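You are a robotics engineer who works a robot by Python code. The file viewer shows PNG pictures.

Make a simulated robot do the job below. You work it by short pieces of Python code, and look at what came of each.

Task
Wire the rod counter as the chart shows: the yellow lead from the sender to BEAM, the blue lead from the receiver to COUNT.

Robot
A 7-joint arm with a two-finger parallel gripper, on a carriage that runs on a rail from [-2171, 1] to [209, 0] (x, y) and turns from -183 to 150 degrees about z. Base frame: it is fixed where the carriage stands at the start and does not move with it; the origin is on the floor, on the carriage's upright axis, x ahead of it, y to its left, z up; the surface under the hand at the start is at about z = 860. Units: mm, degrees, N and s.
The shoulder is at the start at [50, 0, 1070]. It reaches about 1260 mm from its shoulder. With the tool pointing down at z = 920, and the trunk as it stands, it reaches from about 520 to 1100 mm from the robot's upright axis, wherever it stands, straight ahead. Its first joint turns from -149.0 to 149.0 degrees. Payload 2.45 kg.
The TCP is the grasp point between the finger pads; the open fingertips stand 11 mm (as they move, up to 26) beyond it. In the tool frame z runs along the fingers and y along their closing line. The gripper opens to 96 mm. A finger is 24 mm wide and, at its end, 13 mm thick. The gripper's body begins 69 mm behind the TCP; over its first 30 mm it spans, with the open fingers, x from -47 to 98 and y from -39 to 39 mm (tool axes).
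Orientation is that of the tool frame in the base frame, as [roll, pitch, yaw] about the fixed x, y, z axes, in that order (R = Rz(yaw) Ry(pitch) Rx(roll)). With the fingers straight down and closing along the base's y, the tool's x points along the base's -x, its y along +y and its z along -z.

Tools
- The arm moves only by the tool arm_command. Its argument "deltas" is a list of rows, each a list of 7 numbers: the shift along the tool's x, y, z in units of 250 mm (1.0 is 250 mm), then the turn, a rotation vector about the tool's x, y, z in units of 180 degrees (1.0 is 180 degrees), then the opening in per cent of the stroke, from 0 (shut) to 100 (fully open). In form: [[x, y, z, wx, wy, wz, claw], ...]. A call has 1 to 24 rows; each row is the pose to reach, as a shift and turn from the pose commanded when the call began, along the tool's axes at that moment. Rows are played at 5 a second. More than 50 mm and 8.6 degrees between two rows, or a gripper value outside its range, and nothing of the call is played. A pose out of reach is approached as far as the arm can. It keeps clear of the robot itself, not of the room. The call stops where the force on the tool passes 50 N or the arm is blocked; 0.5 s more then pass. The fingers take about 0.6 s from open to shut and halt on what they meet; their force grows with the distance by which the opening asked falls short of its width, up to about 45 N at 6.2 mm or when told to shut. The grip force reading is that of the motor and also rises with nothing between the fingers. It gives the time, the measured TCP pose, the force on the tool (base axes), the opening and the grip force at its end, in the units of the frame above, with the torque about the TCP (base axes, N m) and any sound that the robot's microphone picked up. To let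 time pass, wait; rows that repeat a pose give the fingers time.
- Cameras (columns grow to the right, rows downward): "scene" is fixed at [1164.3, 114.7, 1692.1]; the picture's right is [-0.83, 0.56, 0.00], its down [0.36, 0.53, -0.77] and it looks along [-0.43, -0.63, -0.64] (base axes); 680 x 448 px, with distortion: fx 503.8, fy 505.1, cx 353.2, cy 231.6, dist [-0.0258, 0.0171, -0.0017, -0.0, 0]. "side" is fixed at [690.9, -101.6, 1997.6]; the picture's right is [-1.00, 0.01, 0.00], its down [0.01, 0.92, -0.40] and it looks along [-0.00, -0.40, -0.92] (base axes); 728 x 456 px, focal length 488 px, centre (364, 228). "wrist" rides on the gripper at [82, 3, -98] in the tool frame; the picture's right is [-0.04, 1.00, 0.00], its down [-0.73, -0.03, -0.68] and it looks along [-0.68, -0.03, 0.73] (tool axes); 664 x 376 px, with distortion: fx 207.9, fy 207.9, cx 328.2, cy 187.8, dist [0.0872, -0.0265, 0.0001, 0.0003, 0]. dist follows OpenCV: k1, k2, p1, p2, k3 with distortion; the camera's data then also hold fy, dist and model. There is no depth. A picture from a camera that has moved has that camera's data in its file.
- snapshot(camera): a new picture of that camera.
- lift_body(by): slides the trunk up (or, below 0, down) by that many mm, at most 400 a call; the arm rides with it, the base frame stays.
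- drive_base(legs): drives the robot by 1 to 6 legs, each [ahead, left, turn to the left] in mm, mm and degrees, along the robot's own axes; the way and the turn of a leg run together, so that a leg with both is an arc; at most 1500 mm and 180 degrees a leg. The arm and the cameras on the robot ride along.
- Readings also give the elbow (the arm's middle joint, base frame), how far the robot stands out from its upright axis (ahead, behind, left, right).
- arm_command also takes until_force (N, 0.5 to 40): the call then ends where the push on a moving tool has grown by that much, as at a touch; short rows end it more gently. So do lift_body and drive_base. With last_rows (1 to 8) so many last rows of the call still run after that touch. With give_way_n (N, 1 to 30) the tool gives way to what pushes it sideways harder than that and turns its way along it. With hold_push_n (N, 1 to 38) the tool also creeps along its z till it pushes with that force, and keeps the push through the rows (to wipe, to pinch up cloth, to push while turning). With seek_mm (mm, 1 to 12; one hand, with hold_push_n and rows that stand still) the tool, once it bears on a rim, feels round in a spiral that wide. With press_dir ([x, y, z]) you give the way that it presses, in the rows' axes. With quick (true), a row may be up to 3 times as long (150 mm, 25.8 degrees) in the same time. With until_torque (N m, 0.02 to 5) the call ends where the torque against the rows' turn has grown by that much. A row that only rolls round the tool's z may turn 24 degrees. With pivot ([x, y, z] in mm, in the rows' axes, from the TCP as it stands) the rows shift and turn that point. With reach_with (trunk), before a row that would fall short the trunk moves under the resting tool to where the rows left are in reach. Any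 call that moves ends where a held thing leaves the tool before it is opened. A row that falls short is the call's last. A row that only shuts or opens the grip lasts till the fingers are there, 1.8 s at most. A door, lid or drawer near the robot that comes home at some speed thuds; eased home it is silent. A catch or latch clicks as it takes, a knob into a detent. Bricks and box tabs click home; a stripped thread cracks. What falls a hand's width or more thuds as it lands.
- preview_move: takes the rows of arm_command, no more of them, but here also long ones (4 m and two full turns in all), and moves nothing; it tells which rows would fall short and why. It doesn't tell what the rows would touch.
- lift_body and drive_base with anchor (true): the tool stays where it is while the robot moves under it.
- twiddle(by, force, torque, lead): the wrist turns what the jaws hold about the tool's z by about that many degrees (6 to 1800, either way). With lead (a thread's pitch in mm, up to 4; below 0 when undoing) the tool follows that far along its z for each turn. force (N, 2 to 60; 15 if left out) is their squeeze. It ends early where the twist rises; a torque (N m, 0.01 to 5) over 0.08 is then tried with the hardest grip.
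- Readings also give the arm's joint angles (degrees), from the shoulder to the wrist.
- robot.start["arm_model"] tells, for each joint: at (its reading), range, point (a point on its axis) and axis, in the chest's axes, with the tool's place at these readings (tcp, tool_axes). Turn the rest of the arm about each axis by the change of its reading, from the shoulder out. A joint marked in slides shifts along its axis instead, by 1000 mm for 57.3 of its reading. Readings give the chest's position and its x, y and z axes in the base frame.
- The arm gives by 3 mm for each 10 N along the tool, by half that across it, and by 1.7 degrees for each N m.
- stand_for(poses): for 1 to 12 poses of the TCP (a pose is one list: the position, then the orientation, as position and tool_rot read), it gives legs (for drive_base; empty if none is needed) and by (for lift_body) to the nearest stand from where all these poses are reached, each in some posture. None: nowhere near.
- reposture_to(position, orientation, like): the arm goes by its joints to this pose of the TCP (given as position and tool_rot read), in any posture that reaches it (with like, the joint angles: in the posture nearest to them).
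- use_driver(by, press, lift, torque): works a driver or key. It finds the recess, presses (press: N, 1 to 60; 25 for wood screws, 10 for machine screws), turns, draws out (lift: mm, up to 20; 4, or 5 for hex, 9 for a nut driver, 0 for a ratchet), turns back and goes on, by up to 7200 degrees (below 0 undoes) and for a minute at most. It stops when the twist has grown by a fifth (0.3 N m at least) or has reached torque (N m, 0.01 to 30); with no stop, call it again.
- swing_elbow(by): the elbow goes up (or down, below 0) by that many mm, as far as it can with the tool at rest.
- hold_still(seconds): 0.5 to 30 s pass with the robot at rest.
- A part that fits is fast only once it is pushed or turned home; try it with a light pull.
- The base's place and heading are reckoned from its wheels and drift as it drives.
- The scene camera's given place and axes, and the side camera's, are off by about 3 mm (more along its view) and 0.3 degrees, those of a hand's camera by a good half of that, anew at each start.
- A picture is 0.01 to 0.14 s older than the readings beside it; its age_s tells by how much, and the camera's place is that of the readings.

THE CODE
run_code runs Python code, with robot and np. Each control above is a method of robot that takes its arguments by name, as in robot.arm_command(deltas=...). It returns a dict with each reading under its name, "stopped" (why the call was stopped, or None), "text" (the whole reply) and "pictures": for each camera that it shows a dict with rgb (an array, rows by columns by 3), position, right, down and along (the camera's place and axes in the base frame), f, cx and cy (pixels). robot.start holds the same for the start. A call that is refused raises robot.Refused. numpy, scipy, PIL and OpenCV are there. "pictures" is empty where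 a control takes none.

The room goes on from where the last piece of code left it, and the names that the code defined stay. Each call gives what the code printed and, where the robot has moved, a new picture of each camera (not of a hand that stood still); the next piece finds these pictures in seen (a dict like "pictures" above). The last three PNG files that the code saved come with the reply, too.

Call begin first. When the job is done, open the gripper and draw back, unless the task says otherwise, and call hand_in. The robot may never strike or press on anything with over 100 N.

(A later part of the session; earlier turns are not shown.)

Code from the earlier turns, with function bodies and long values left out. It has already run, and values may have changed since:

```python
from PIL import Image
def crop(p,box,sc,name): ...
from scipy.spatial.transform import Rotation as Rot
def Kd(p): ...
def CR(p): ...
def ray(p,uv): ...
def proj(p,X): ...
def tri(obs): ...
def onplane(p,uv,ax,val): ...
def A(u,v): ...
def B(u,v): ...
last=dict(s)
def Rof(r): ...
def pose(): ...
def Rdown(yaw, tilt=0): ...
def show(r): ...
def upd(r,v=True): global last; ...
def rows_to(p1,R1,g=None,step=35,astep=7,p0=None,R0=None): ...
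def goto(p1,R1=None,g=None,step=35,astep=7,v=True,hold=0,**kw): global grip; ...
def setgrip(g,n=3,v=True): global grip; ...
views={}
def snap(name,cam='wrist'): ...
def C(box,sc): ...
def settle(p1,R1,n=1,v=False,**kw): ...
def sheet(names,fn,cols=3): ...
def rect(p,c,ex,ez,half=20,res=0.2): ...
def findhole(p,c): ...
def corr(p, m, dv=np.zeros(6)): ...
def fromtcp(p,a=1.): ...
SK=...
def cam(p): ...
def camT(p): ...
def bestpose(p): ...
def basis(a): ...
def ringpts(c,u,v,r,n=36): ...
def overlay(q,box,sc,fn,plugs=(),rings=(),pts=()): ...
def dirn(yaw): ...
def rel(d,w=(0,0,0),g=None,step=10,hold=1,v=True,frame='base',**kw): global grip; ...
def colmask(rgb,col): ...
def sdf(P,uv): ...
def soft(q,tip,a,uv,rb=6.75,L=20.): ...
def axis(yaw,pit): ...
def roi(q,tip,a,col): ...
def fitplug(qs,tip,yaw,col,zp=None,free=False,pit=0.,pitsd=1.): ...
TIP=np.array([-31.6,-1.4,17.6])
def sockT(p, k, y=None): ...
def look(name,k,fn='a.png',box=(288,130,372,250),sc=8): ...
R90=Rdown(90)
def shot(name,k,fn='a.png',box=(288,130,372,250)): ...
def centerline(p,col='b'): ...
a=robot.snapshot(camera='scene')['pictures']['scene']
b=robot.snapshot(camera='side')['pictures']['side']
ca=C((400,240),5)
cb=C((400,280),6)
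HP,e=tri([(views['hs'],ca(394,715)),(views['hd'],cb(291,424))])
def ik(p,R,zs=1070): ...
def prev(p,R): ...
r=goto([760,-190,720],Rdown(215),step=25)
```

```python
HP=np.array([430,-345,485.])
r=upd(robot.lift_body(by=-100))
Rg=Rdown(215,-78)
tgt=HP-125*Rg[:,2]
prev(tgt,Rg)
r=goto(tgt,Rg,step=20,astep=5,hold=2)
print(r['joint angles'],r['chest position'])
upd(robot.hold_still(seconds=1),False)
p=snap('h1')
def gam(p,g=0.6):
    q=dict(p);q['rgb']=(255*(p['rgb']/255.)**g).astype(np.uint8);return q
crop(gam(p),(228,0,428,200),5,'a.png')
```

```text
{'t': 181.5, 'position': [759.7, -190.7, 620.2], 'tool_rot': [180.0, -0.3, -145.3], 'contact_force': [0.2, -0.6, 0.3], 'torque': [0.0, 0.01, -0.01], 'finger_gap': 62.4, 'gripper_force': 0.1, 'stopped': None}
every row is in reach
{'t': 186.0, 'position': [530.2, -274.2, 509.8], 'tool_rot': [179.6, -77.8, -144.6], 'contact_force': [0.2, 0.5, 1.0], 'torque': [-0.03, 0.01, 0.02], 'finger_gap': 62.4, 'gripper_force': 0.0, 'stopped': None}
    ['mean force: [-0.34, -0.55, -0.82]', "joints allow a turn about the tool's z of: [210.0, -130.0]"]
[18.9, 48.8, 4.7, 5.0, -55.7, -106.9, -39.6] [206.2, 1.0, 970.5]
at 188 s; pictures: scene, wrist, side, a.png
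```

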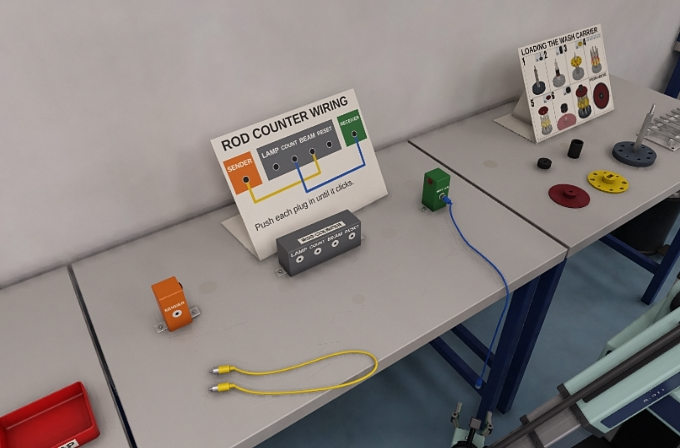

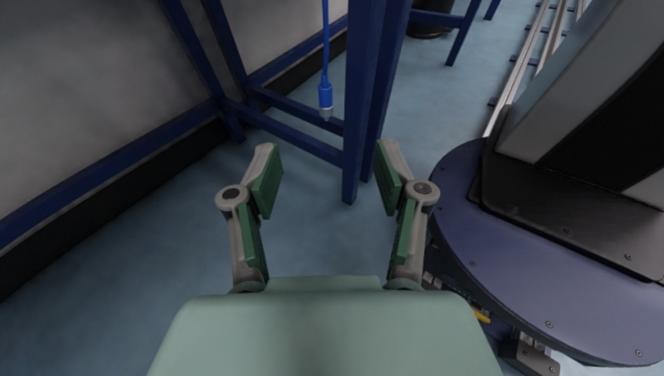

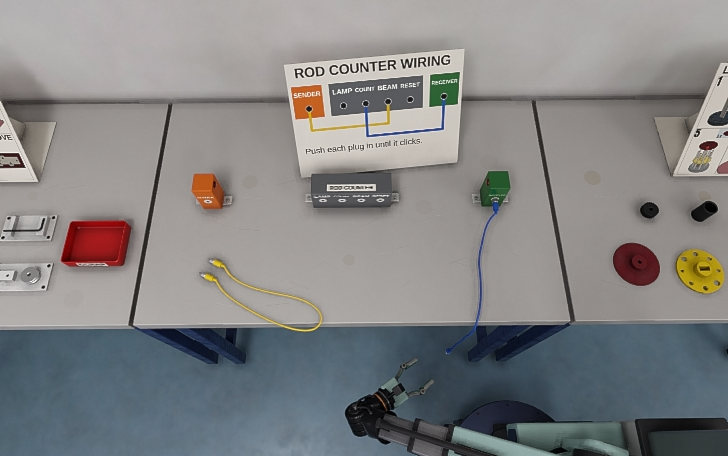

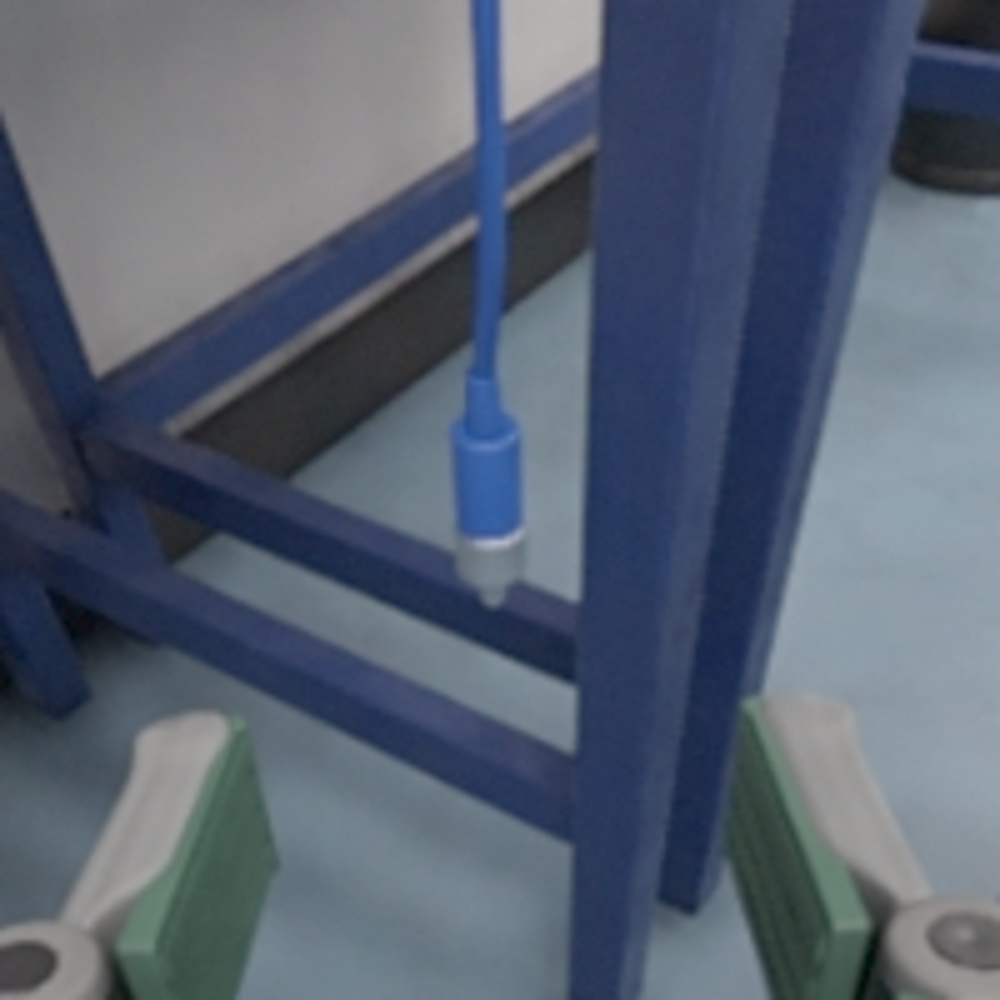

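```python
tl=[]
for n,off in [('h2',[-35,75,-70]),('h3',[-35,-65,-70]),('h4',[-35,0,-70])]:
    q=HP+Rg@np.array(off,float)
    r=goto(q,Rg,step=15,hold=2,v=False);print(n,r['position'],r['joint angles'],r['stopped'],[k for k in r if 'reach' in k])
    upd(robot.hold_still(seconds=1),False)
    p=snap(n);c=proj(cam(p),HP);box=(int(c[0])-50,max(0,int(c[1])-55),int(c[0])+50,max(0,int(c[1])-55)+110);p['box']=box;print(box)
    tl.append(overlay(gam(cam(p)),box,6,None))
Image.fromarray(np.hstack(tl)).save('a.png')
```

```text
h2 [447.8, -241.3, 466.0] [18.0, 39.9, 3.9, 4.2, -53.6, -102.7, -31.7] None []
(172, 25, 272, 135)
h3 [530.1, -355.2, 465.8] [27.6, 47.7, 6.3, 6.5, -62.0, -101.2, -41.6] None []
(369, 15, 469, 125)
h4 [491.3, -301.2, 465.4] [23.8, 44.3, 5.1, 5.3, -58.4, -101.7, -37.7] None []
(275, 21, 375, 131)
at 207 s; pictures: scene, wrist, side, a.png
```

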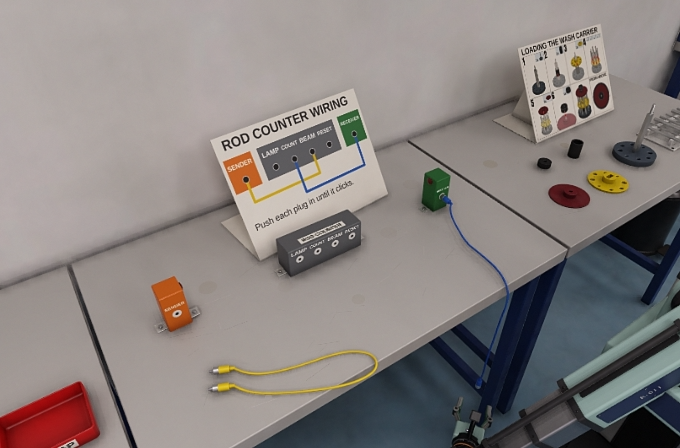

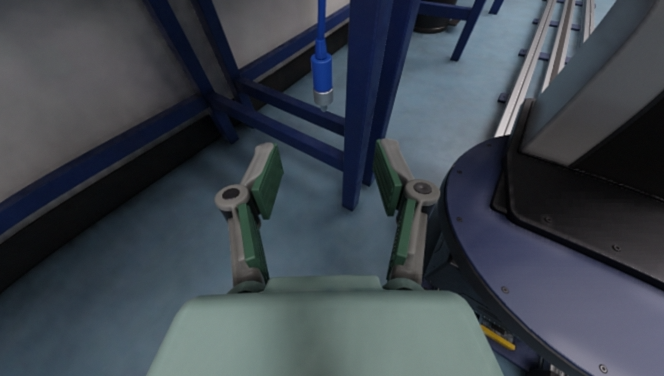

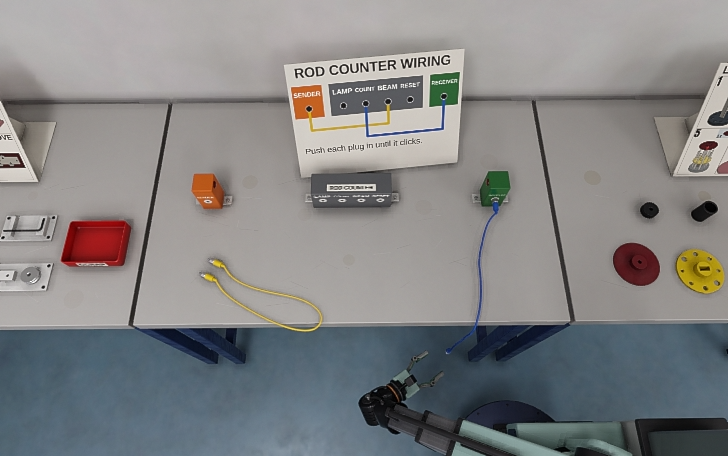

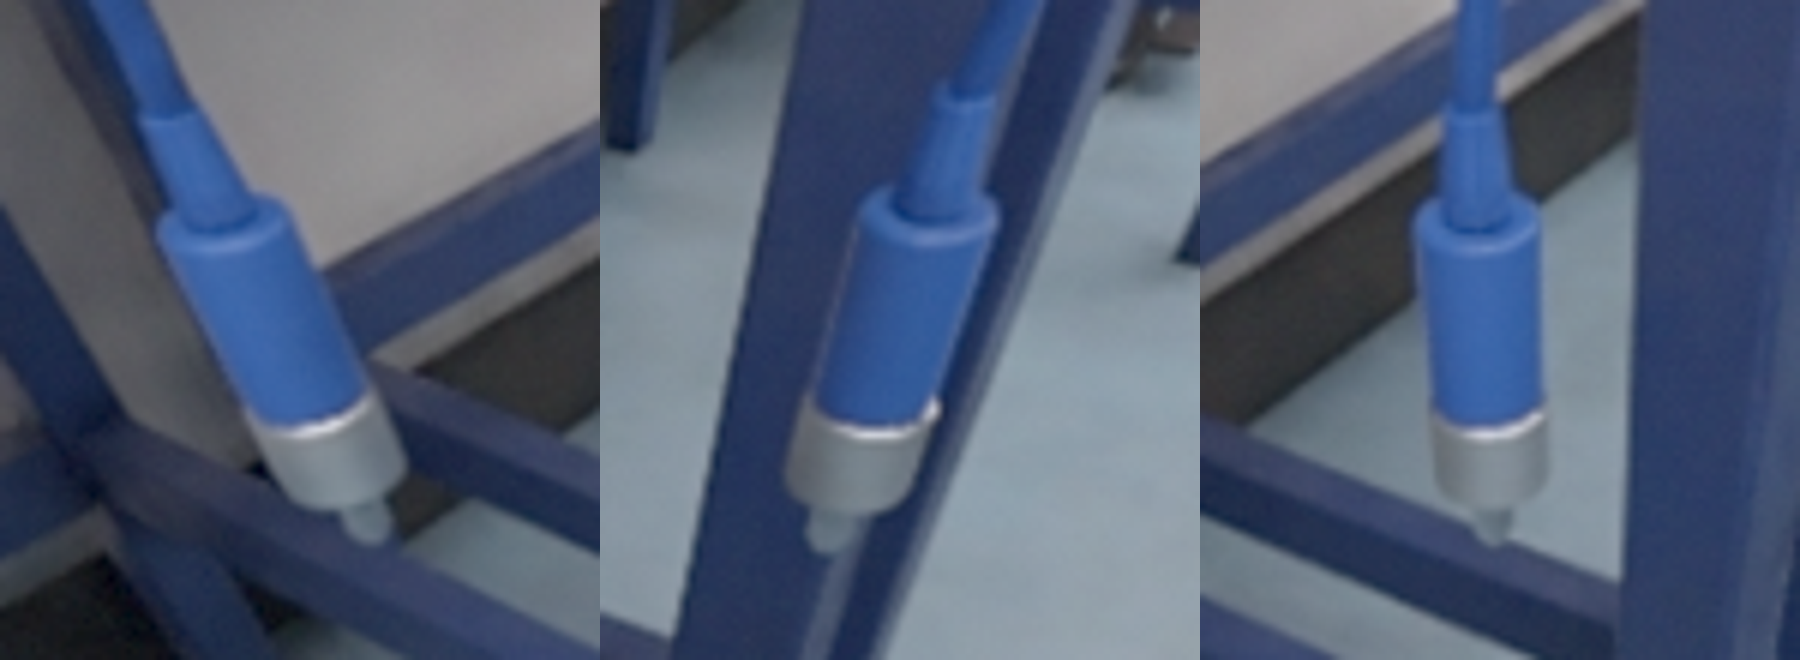

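```python
cs={n:C(views[n]['box'][:2],6) for n in ('h2','h3','h4')}
F={'tip':[(372,537),(226,543),(293,537)],'relief':[(168,108),(366,88),(275,104)],'back':[(225,222),(330,217),(278,225)],'collar':[(310,405),(273,410),(288,413)]}
T={}
for k,l in F.items():
    T[k],e=tri([(cam(views[n]),cs[n](*uv)) for n,uv in zip(cs,l)]);print(k,T[k],np.array(e))
Pm=np.array(list(T.values()));c=Pm.mean(0);a=np.linalg.svd(Pm-c)[2][0];a*=np.sign(a[2]);print(a,(Pm-T['tip'])@a,'in tool',Rg.T@a)
htip=c+a*((T['collar']-c)@a-18)
Image.fromarray(np.hstack([overlay(gam(cam(views[n])),views[n]['box'],6,None,[(htip,a)]) for n in cs])).save('a.png')
ha=a
z=Rg[:,2]-ha*(ha@Rg[:,2]);z/=np.linalg.norm(z);Rh=np.c_[ha,np.cross(z,ha),z]
Ph=htip-Rh@TIP;print(Ph,Rot.from_matrix(Rh).as_euler('xyz',degrees=True),ik(Ph,Rh,970),ik(Ph-50*z,Rh,970))
```

```text
tip [ 433.62 -345.57  459.76] [0.16 0.28 0.12]
relief [ 433.03 -345.39  509.06] [0.16 0.28 0.37]
back [ 433.2  -345.27  498.17] [0.34 0.08 0.29]
collar [ 433.94 -344.81  477.95] [0.45 0.12 0.56]
[-0.01  0.    1.  ] [ 0.   49.31 38.41 18.19] in tool [ 0.98  0.01 -0.2 ]
[ 447.   -334.04  491.73] [-141.7   -89.16  176.59] {'w': array([ 624., -210.,  494.]), 'L': 638, 'j2': 42, 'j6': 106} {'w': array([ 665., -182.,  495.]), 'L': 653, 'j2': 43, 'j6': 110}
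at 207 s; pictures: a.png
```

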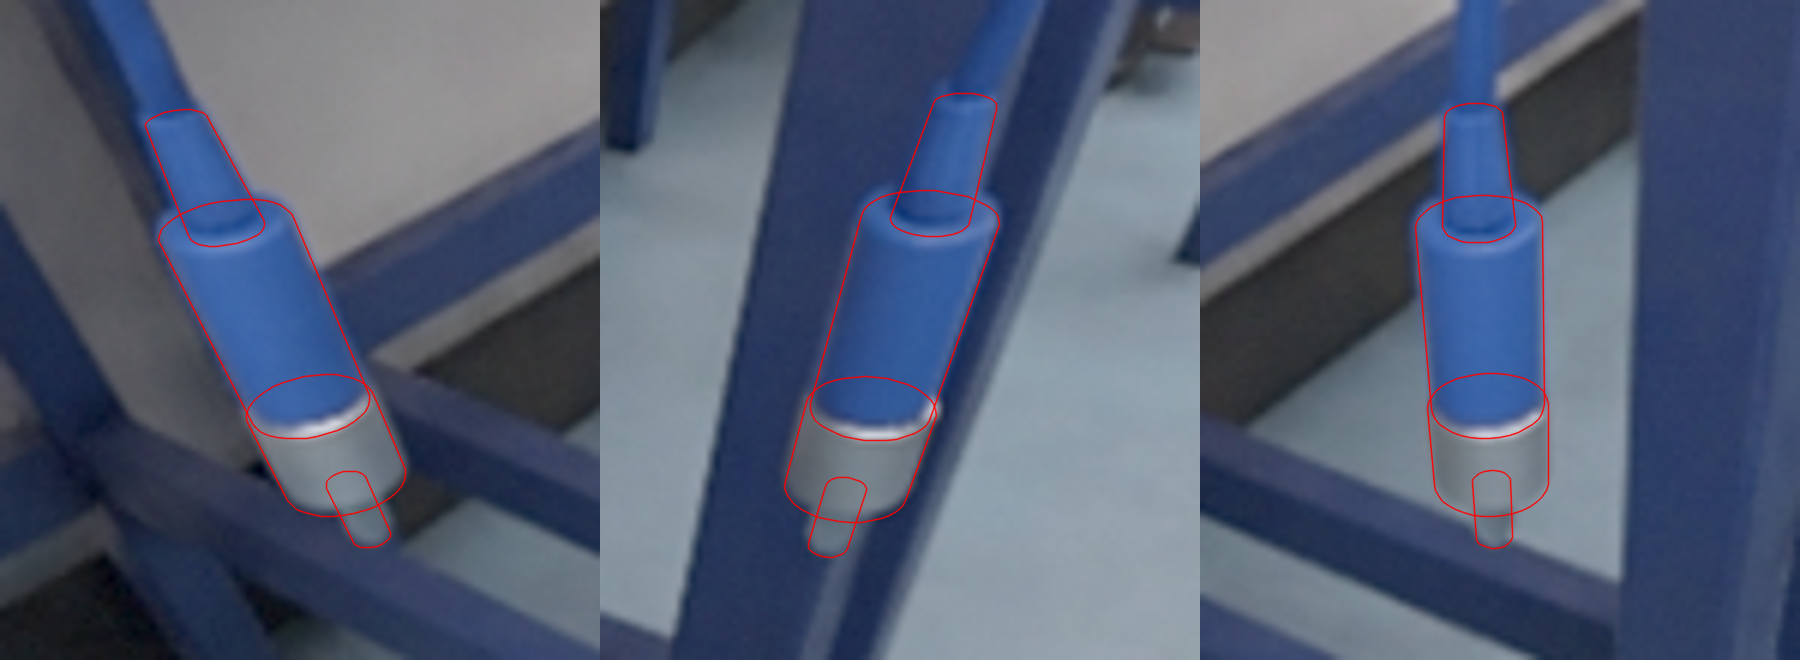

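```python
r=goto(Ph-45*Rh[:,2],Rh,step=12,astep=4,hold=2,g=45)
r=goto(Ph+0.7*Rh[:,2],Rh,step=6,hold=2)
upd(robot.hold_still(seconds=1),False)
p=snap('h5');t,R=bestpose(p);print(t,R.T@(htip-t),R.T@ha,last['joint angles'])
Image.fromarray(np.hstack([overlay(gam(camT(p)),(278,100,378,220),7,None,[(TIP,[1,0,0])]),overlay(gam(cam(p)),(278,100,378,220),7,None,[(htip,ha)])])).save('a.png')
```

```text
{'t': 213.0, 'position': [483.6, -308.7, 491.5], 'tool_rot': [-142.5, -89.1, 177.4], 'contact_force': [0.6, 0.5, 1.2], 'torque': [-0.01, -0.01, 0.01], 'finger_gap': 43.7, 'gripper_force': 0.1, 'stopped': None}
    ['mean force: [-0.02, 0.06, 0.98]', "joints allow a turn about the tool's z of: [210.0, -130.0]"]
{'t': 215.4, 'position': [448.5, -334.1, 492.8], 'tool_rot': [-138.0, -89.3, 172.9], 'contact_force': [0.5, -0.2, 0.9], 'torque': [-0.02, -0.02, -0.02], 'finger_gap': 43.7, 'gripper_force': 0.0, 'stopped': None}
    ['mean force: [-0.4, -0.06, 0.04]', "joints allow a turn about the tool's z of: [210.0, -130.0]"]
[ 447.82 -333.94  493.17] [-33.07  -1.07  18.27] [1. 0. 0.] [29.7, 41.8, 5.0, 5.2, -70.1, -106.2, -38.3]
at 218 s; pictures: scene, wrist, side, a.png
```

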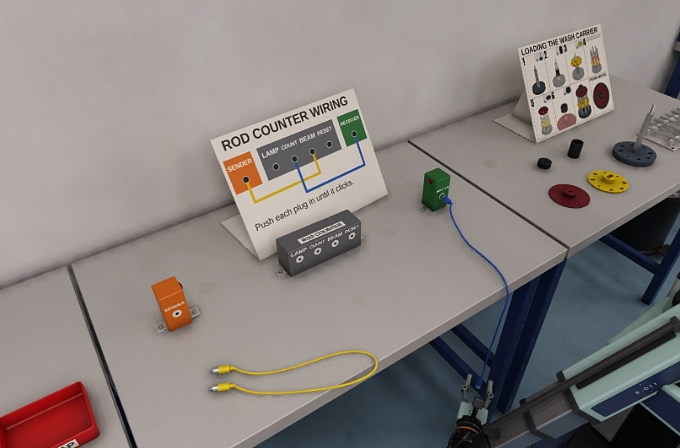

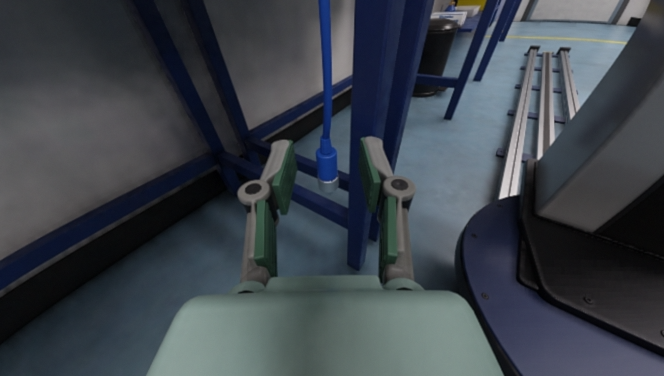

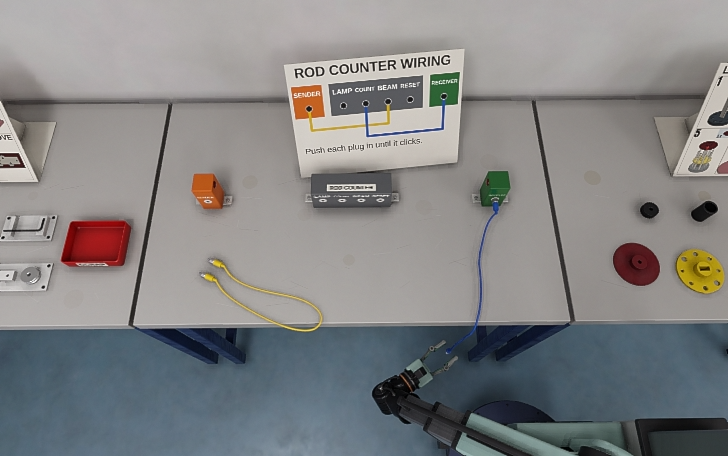

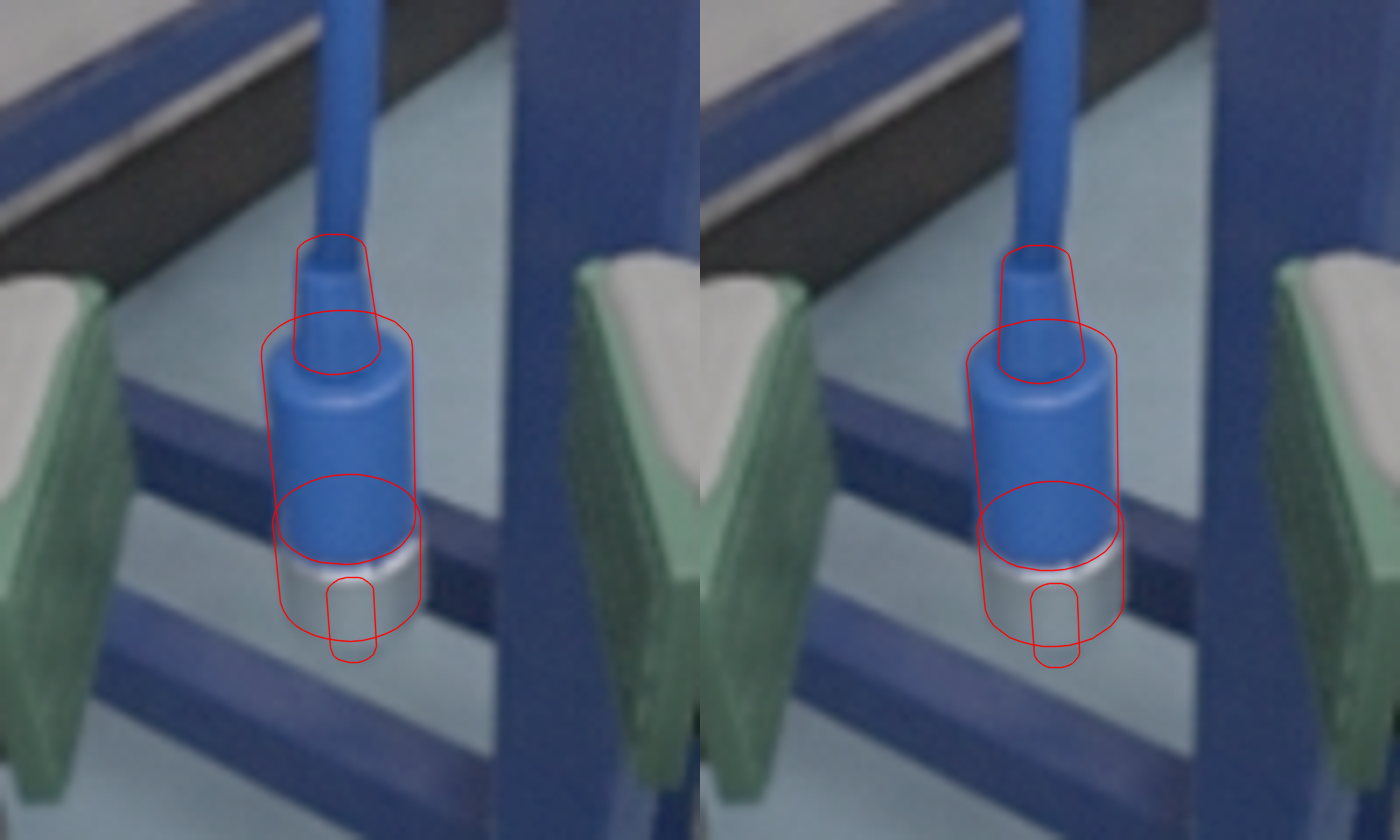

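```python
rel([-0.8,0,1.2],frame='tool',hold=2)
upd(robot.hold_still(seconds=0.5),False)
p=snap('h6');t,R=bestpose(p);TIP2=R.T@(htip-t);print(TIP2)
upd(robot.arm_command(deltas=[[0,0,0,0,0,0,g] for g in (35.,28.,22.,18.,14.,8.,0.,0.)]));grip=0.
rel([0,0,15],step=5,hold=2)
upd(robot.hold_still(seconds=0.5),False)
p=snap('h7')
Image.fromarray(np.hstack([overlay(gam(camT(views[n])),(278,100,378,220),5,None,[(TIP,[1,0,0])]) for n in('h6','h7','g1b')])).save('a.png')
```

```text
{'t': 223.1, 'position': [447.4, -334.8, 492.2], 'tool_rot': [-138.8, -89.2, 173.9], 'contact_force': [-0.4, 0.5, 0.2], 'torque': [0.02, -0.01, 0.02], 'finger_gap': 43.7, 'gripper_force': 0.1, 'stopped': None}
    ['mean force: [0.33, -0.16, -0.08]', "joints allow a turn about the tool's z of: [210.0, -130.0]"]
[-32.4   -0.69  17.2 ]
{'t': 226.9, 'position': [447.3, -334.7, 492.2], 'tool_rot': [-139.1, -89.4, 174.0], 'contact_force': [0.0, 0.0, 0.1], 'torque': [0.0, 0.0, 0.01], 'finger_gap': 13.5, 'gripper_force': 42.7, 'stopped': None}
    ['mean force: [0.11, 0.03, 0.07]', "joints allow a turn about the tool's z of: [210.0, -130.0]"]
{'t': 228.1, 'position': [446.3, -335.1, 507.7], 'tool_rot': [-139.0, -89.3, 173.8], 'contact_force': [0.1, 0.0, 0.2], 'torque': [0.01, 0.0, -0.01], 'finger_gap': 13.5, 'gripper_force': 43.0, 'stopped': None}
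    ['mean force: [0.54, 0.26, -0.21]', "joints allow a turn about the tool's z of: [210.0, -130.0]"]
at 229 s; pictures: scene, wrist, side, a.png
```

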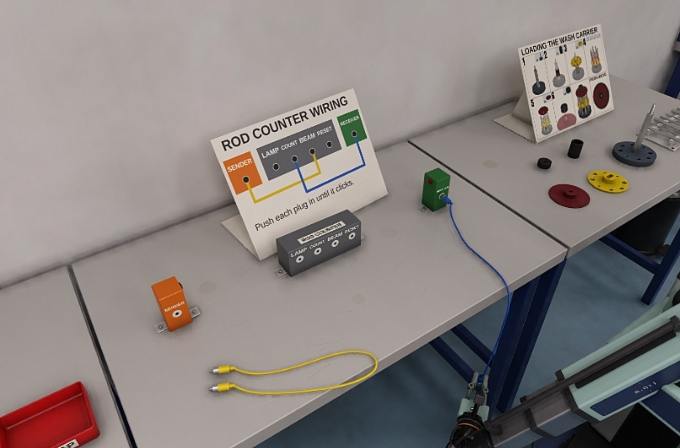

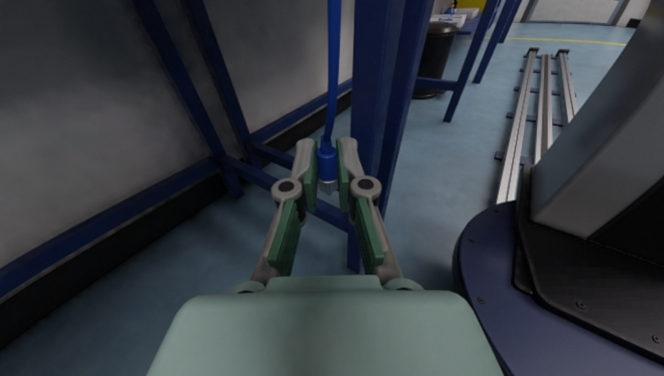

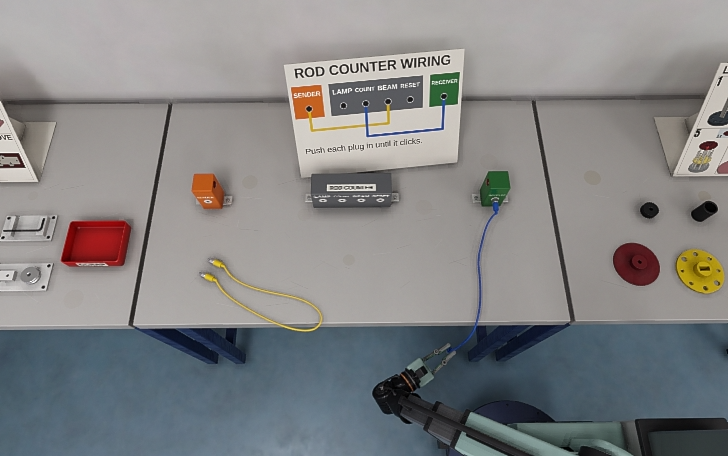

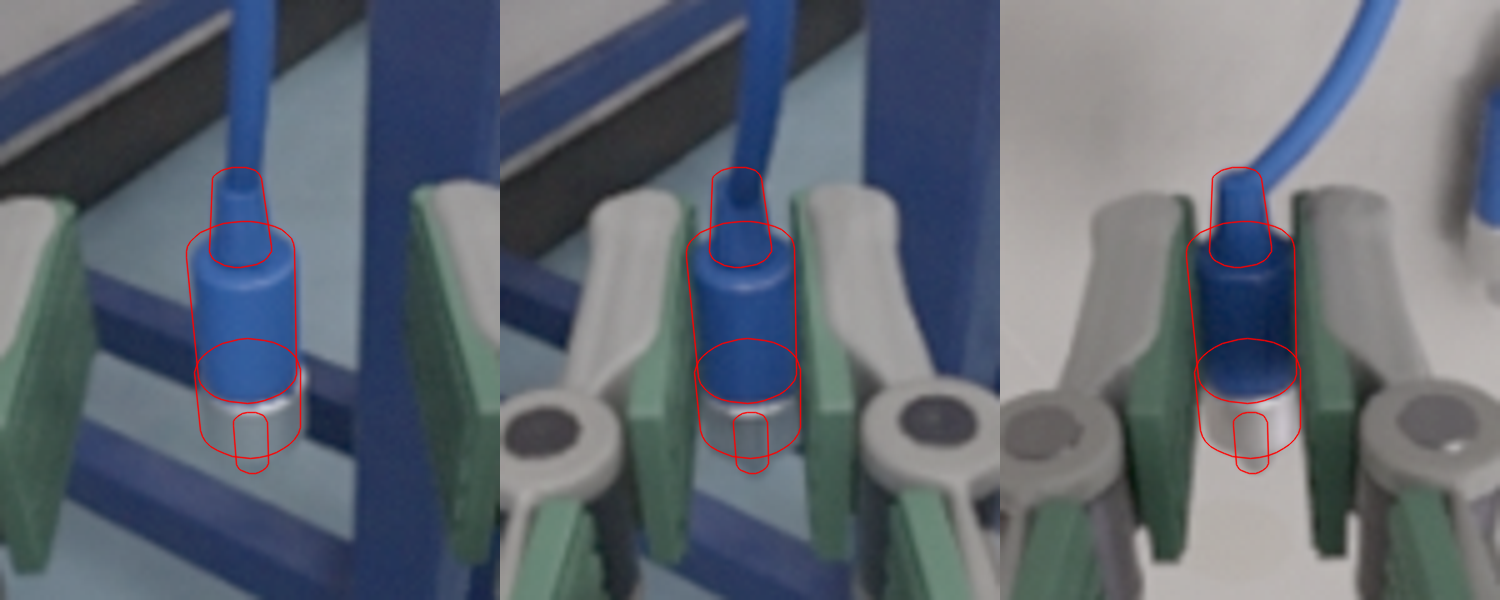

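```python
for q,t in [([530,-275,545],-75),([620,-230,640],-45),([685,-215,760],-10)]:
    r=goto(q,Rdown(215,t),step=15,astep=4);print([k for k in r if 'reach' in k])
    if r['stopped']: break
```

```text
{'t': 230.7, 'position': [528.9, -275.2, 544.0], 'tool_rot': [179.9, -75.0, -144.9], 'contact_force': [0.6, 0.3, -0.7], 'torque': [0.01, -0.01, 0.03], 'finger_gap': 13.5, 'gripper_force': 43.0, 'stopped': None}
    ["joints allow a turn about the tool's z of: [210.0, -130.0]"]
[]
{'t': 233.7, 'position': [622.1, -228.4, 639.1], 'tool_rot': [179.9, -45.4, -145.0], 'contact_force': [-0.5, 0.5, 0.5], 'torque': [0.0, -0.01, 0.0], 'finger_gap': 13.5, 'gripper_force': 42.9, 'stopped': None}
    ["joints allow a turn about the tool's z of: [220.0, -120.0]"]
[]
{'t': 236.3, 'position': [683.3, -215.1, 762.0], 'tool_rot': [-180.0, -9.7, -144.8], 'contact_force': [-1.7, -0.4, 0.6], 'torque': [0.02, 0.01, -0.02], 'finger_gap': 13.5, 'gripper_force': 42.8, 'stopped': None}
    ["joints allow a turn about the tool's z of: [230.0, -110.0]"]
[]
at 236 s; pictures: scene, wrist, side
```

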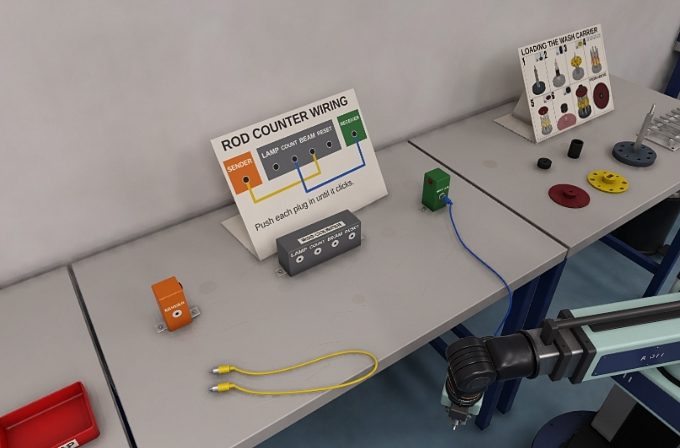

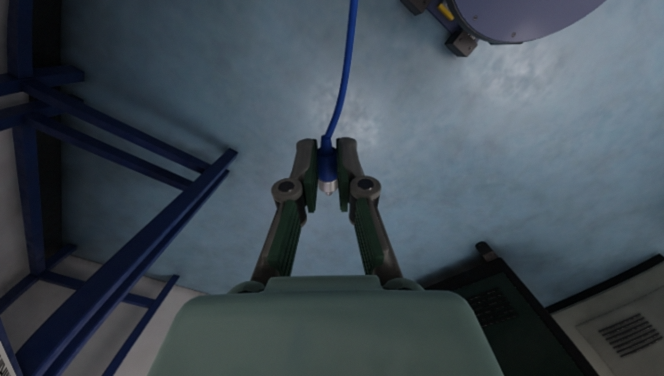

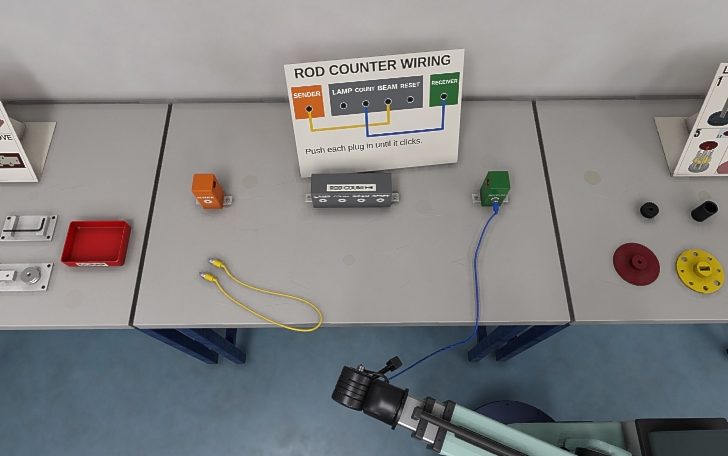

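```python
r=upd(robot.lift_body(by=100))
for q,yw in [([700,-240,990],200),([730,-400,1010],175),([760,-520,970],140)]:
    r=goto(q,Rdown(yw),step=15,astep=4);print([k for k in r if 'reach' in k])
    if r['stopped']: break
```

```text
{'t': 238.2, 'position': [683.6, -215.2, 860.3], 'tool_rot': [-180.0, -9.7, -144.8], 'contact_force': [0.8, -0.4, 0.0], 'torque': [0.02, 0.03, -0.01], 'finger_gap': 13.5, 'gripper_force': 43.0, 'stopped': None}
{'t': 240.5, 'position': [699.5, -240.5, 990.3], 'tool_rot': [-179.9, -0.2, -160.0], 'contact_force': [-1.0, 0.2, -0.5], 'torque': [0.0, -0.01, -0.01], 'finger_gap': 13.5, 'gripper_force': 42.7, 'stopped': None}
    ["joints allow a turn about the tool's z of: [220.0, -120.0]"]
[]
{'t': 243.2, 'position': [729.7, -398.9, 1010.3], 'tool_rot': [179.9, 0.2, 175.1], 'contact_force': [0.0, 0.3, -0.3], 'torque': [-0.02, -0.03, -0.03], 'finger_gap': 13.5, 'gripper_force': 42.9, 'stopped': None}
    ["joints allow a turn about the tool's z of: [200.0, -130.0]"]
[]
{'t': 245.6, 'position': [761.6, -521.8, 969.6], 'tool_rot': [-179.9, -0.2, 140.0], 'contact_force': [0.2, 0.3, 0.1], 'torque': [-0.01, 0.0, -0.01], 'finger_gap': 13.5, 'gripper_force': 43.2, 'stopped': None}
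    ["joints allow a turn about the tool's z of: [170.0, -160.0]"]
[]
at 246 s; pictures: scene, wrist, side
```

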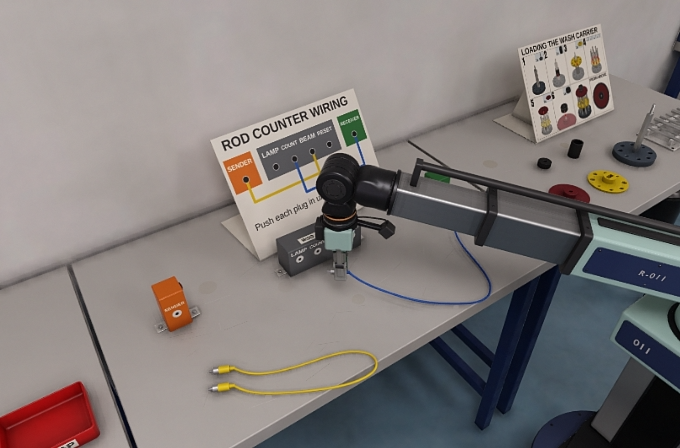

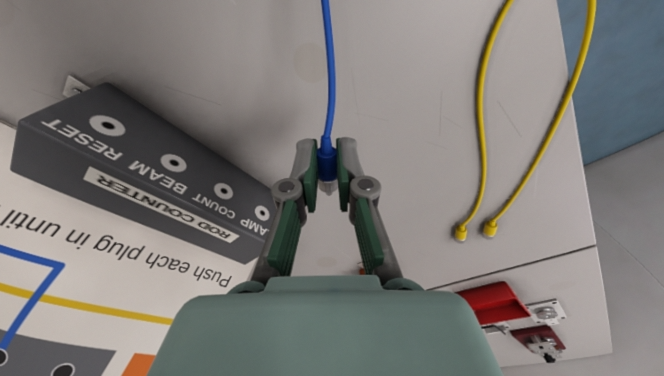

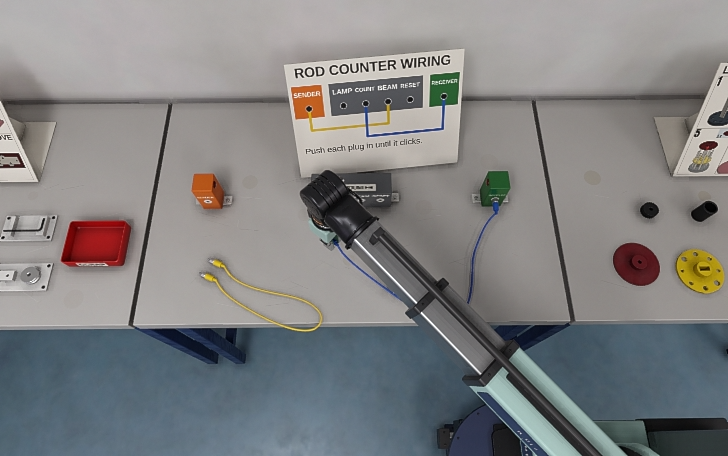

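```python
TIP=np.array([-32.3,-1.3,17.3])
goto(SK['count']-R90@TIP+[0,45,15],R90,step=15,astep=5,v=False)
goto(SK['count']-R90@TIP+[0,22,0.5],R90,step=8,astep=5,hold=2)
d=look('k1','count')
```

```text
{'t': 249.6, 'position': [742.2, -597.2, 923.5], 'tool_rot': [-180.0, 0.1, 89.9], 'contact_force': [-0.5, 0.1, -0.1], 'torque': [0.0, 0.03, 0.0], 'finger_gap': 13.5, 'gripper_force': 43.4, 'stopped': None}
    ['mean force: [-0.34, -0.23, -0.37]', "joints allow a turn about the tool's z of: [130.0, -210.0]"]
tcp [ 742.56 -597.41  922.73] rot [-179.9, 0.2, 89.9] tip [ 741.17 -629.76  905.53] hole seen [ 741.48 -651.    906.12] hole-tip [  0.31 -21.24   0.59] model-tip [  0.13 -21.24   0.27]
at 250 s; pictures: scene, wrist, side, a.png
```

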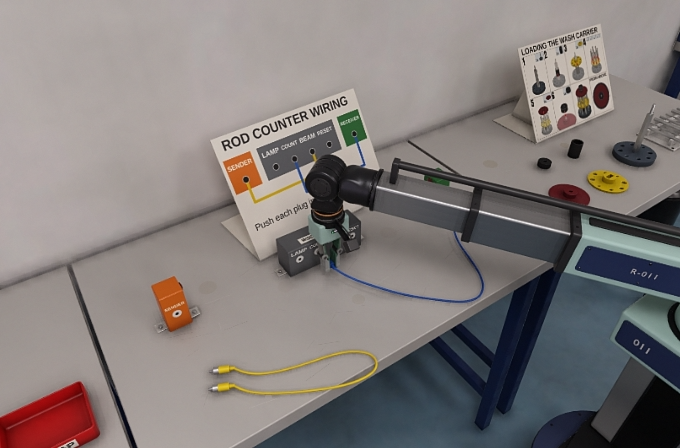

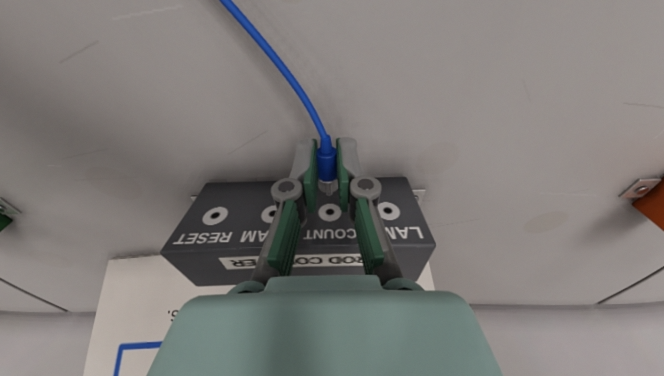

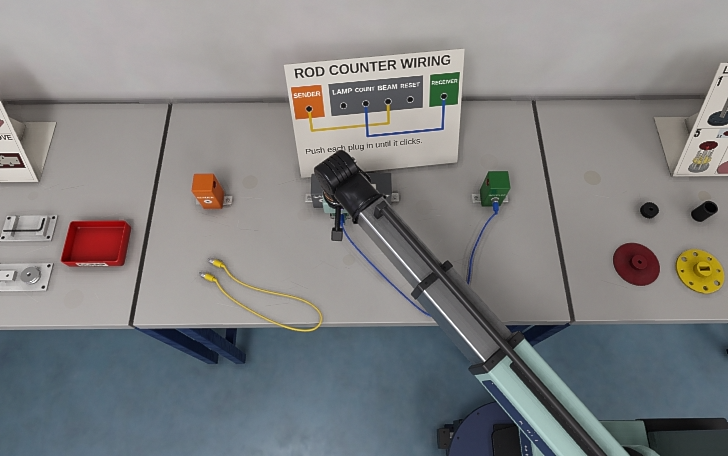

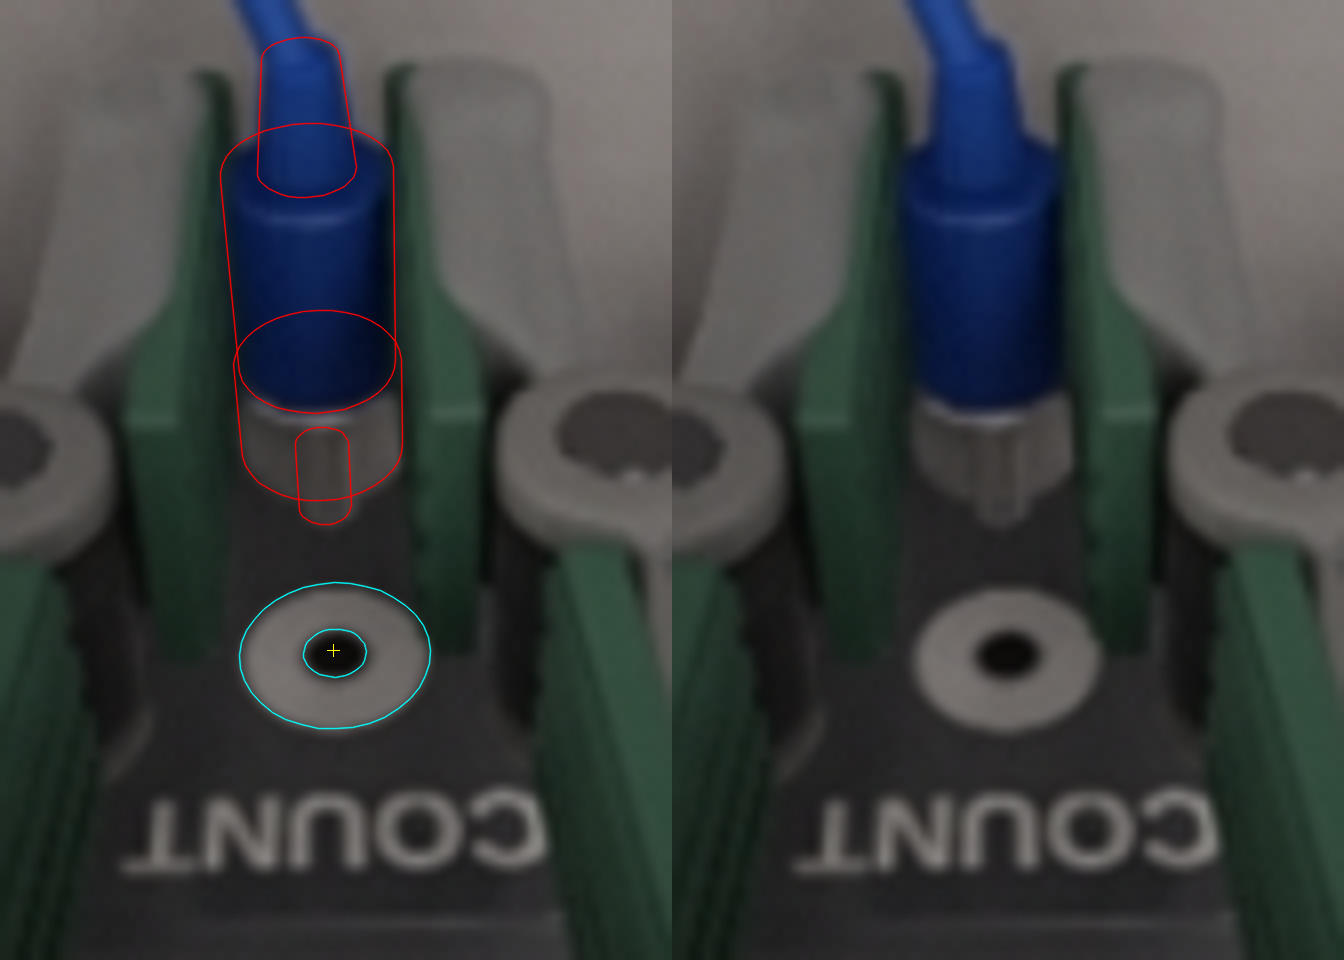

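```python
rel([0.2,-13,0.6],step=5)
d=look('k2','count','b.png')
r=rel([0,-15,0],step=0.9,hold=0,until_force=6)
upd(robot.hold_still(seconds=0.5))
shot('k3','count')
```

```text
{'t': 251.1, 'position': [742.8, -609.3, 922.8], 'tool_rot': [-179.9, 0.1, 89.9], 'contact_force': [-0.5, -0.1, 0.0], 'torque': [-0.02, 0.01, 0.01], 'finger_gap': 13.5, 'gripper_force': 43.4, 'stopped': None}
    ["joints allow a turn about the tool's z of: [130.0, -210.0]"]
tcp [ 743.4  -609.47  922.57] rot [-179.9, 0.1, 89.9] tip [ 742.02 -641.83  905.38] hole seen [ 741.56 -651.    905.49] hole-tip [-0.46 -9.17  0.12] model-tip [-0.72 -9.17  0.42]
{'t': 255.2, 'position': [742.8, -621.9, 922.0], 'tool_rot': [-179.8, -0.2, 89.8], 'contact_force': [-0.7, -1.0, -2.6], 'torque': [0.06, -0.02, -0.05], 'finger_gap': 13.5, 'gripper_force': 42.7, 'stopped': "stopped in row 16: the force on the tool changed by as much as was asked; the commanded pose now lies on the row's line, as far along as the tool got"}
    ["joints allow a turn about the tool's z of: [130.0, -210.0]", "stopped in row 16: the force on the tool changed by as much as was asked; the commanded pose now lies on the row's line, as far along as the tool got"]
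{'t': 255.8, 'position': [742.8, -621.4, 922.0], 'tool_rot': [-179.7, -0.2, 89.7], 'contact_force': [-1.9, -0.6, -2.6], 'torque': [0.09, 0.04, -0.07], 'finger_gap': 13.5, 'gripper_force': 43.2, 'stopped': None}
    ['mean force: [-1.09, -1.0, -2.59]']
tcp [ 742.97 -620.93  922.21] tip [ 741.42 -653.17  904.81] tip-sock [ 0.12 -2.17 -0.99]
at 256 s; pictures: scene, wrist, side, b.png, a.png
```

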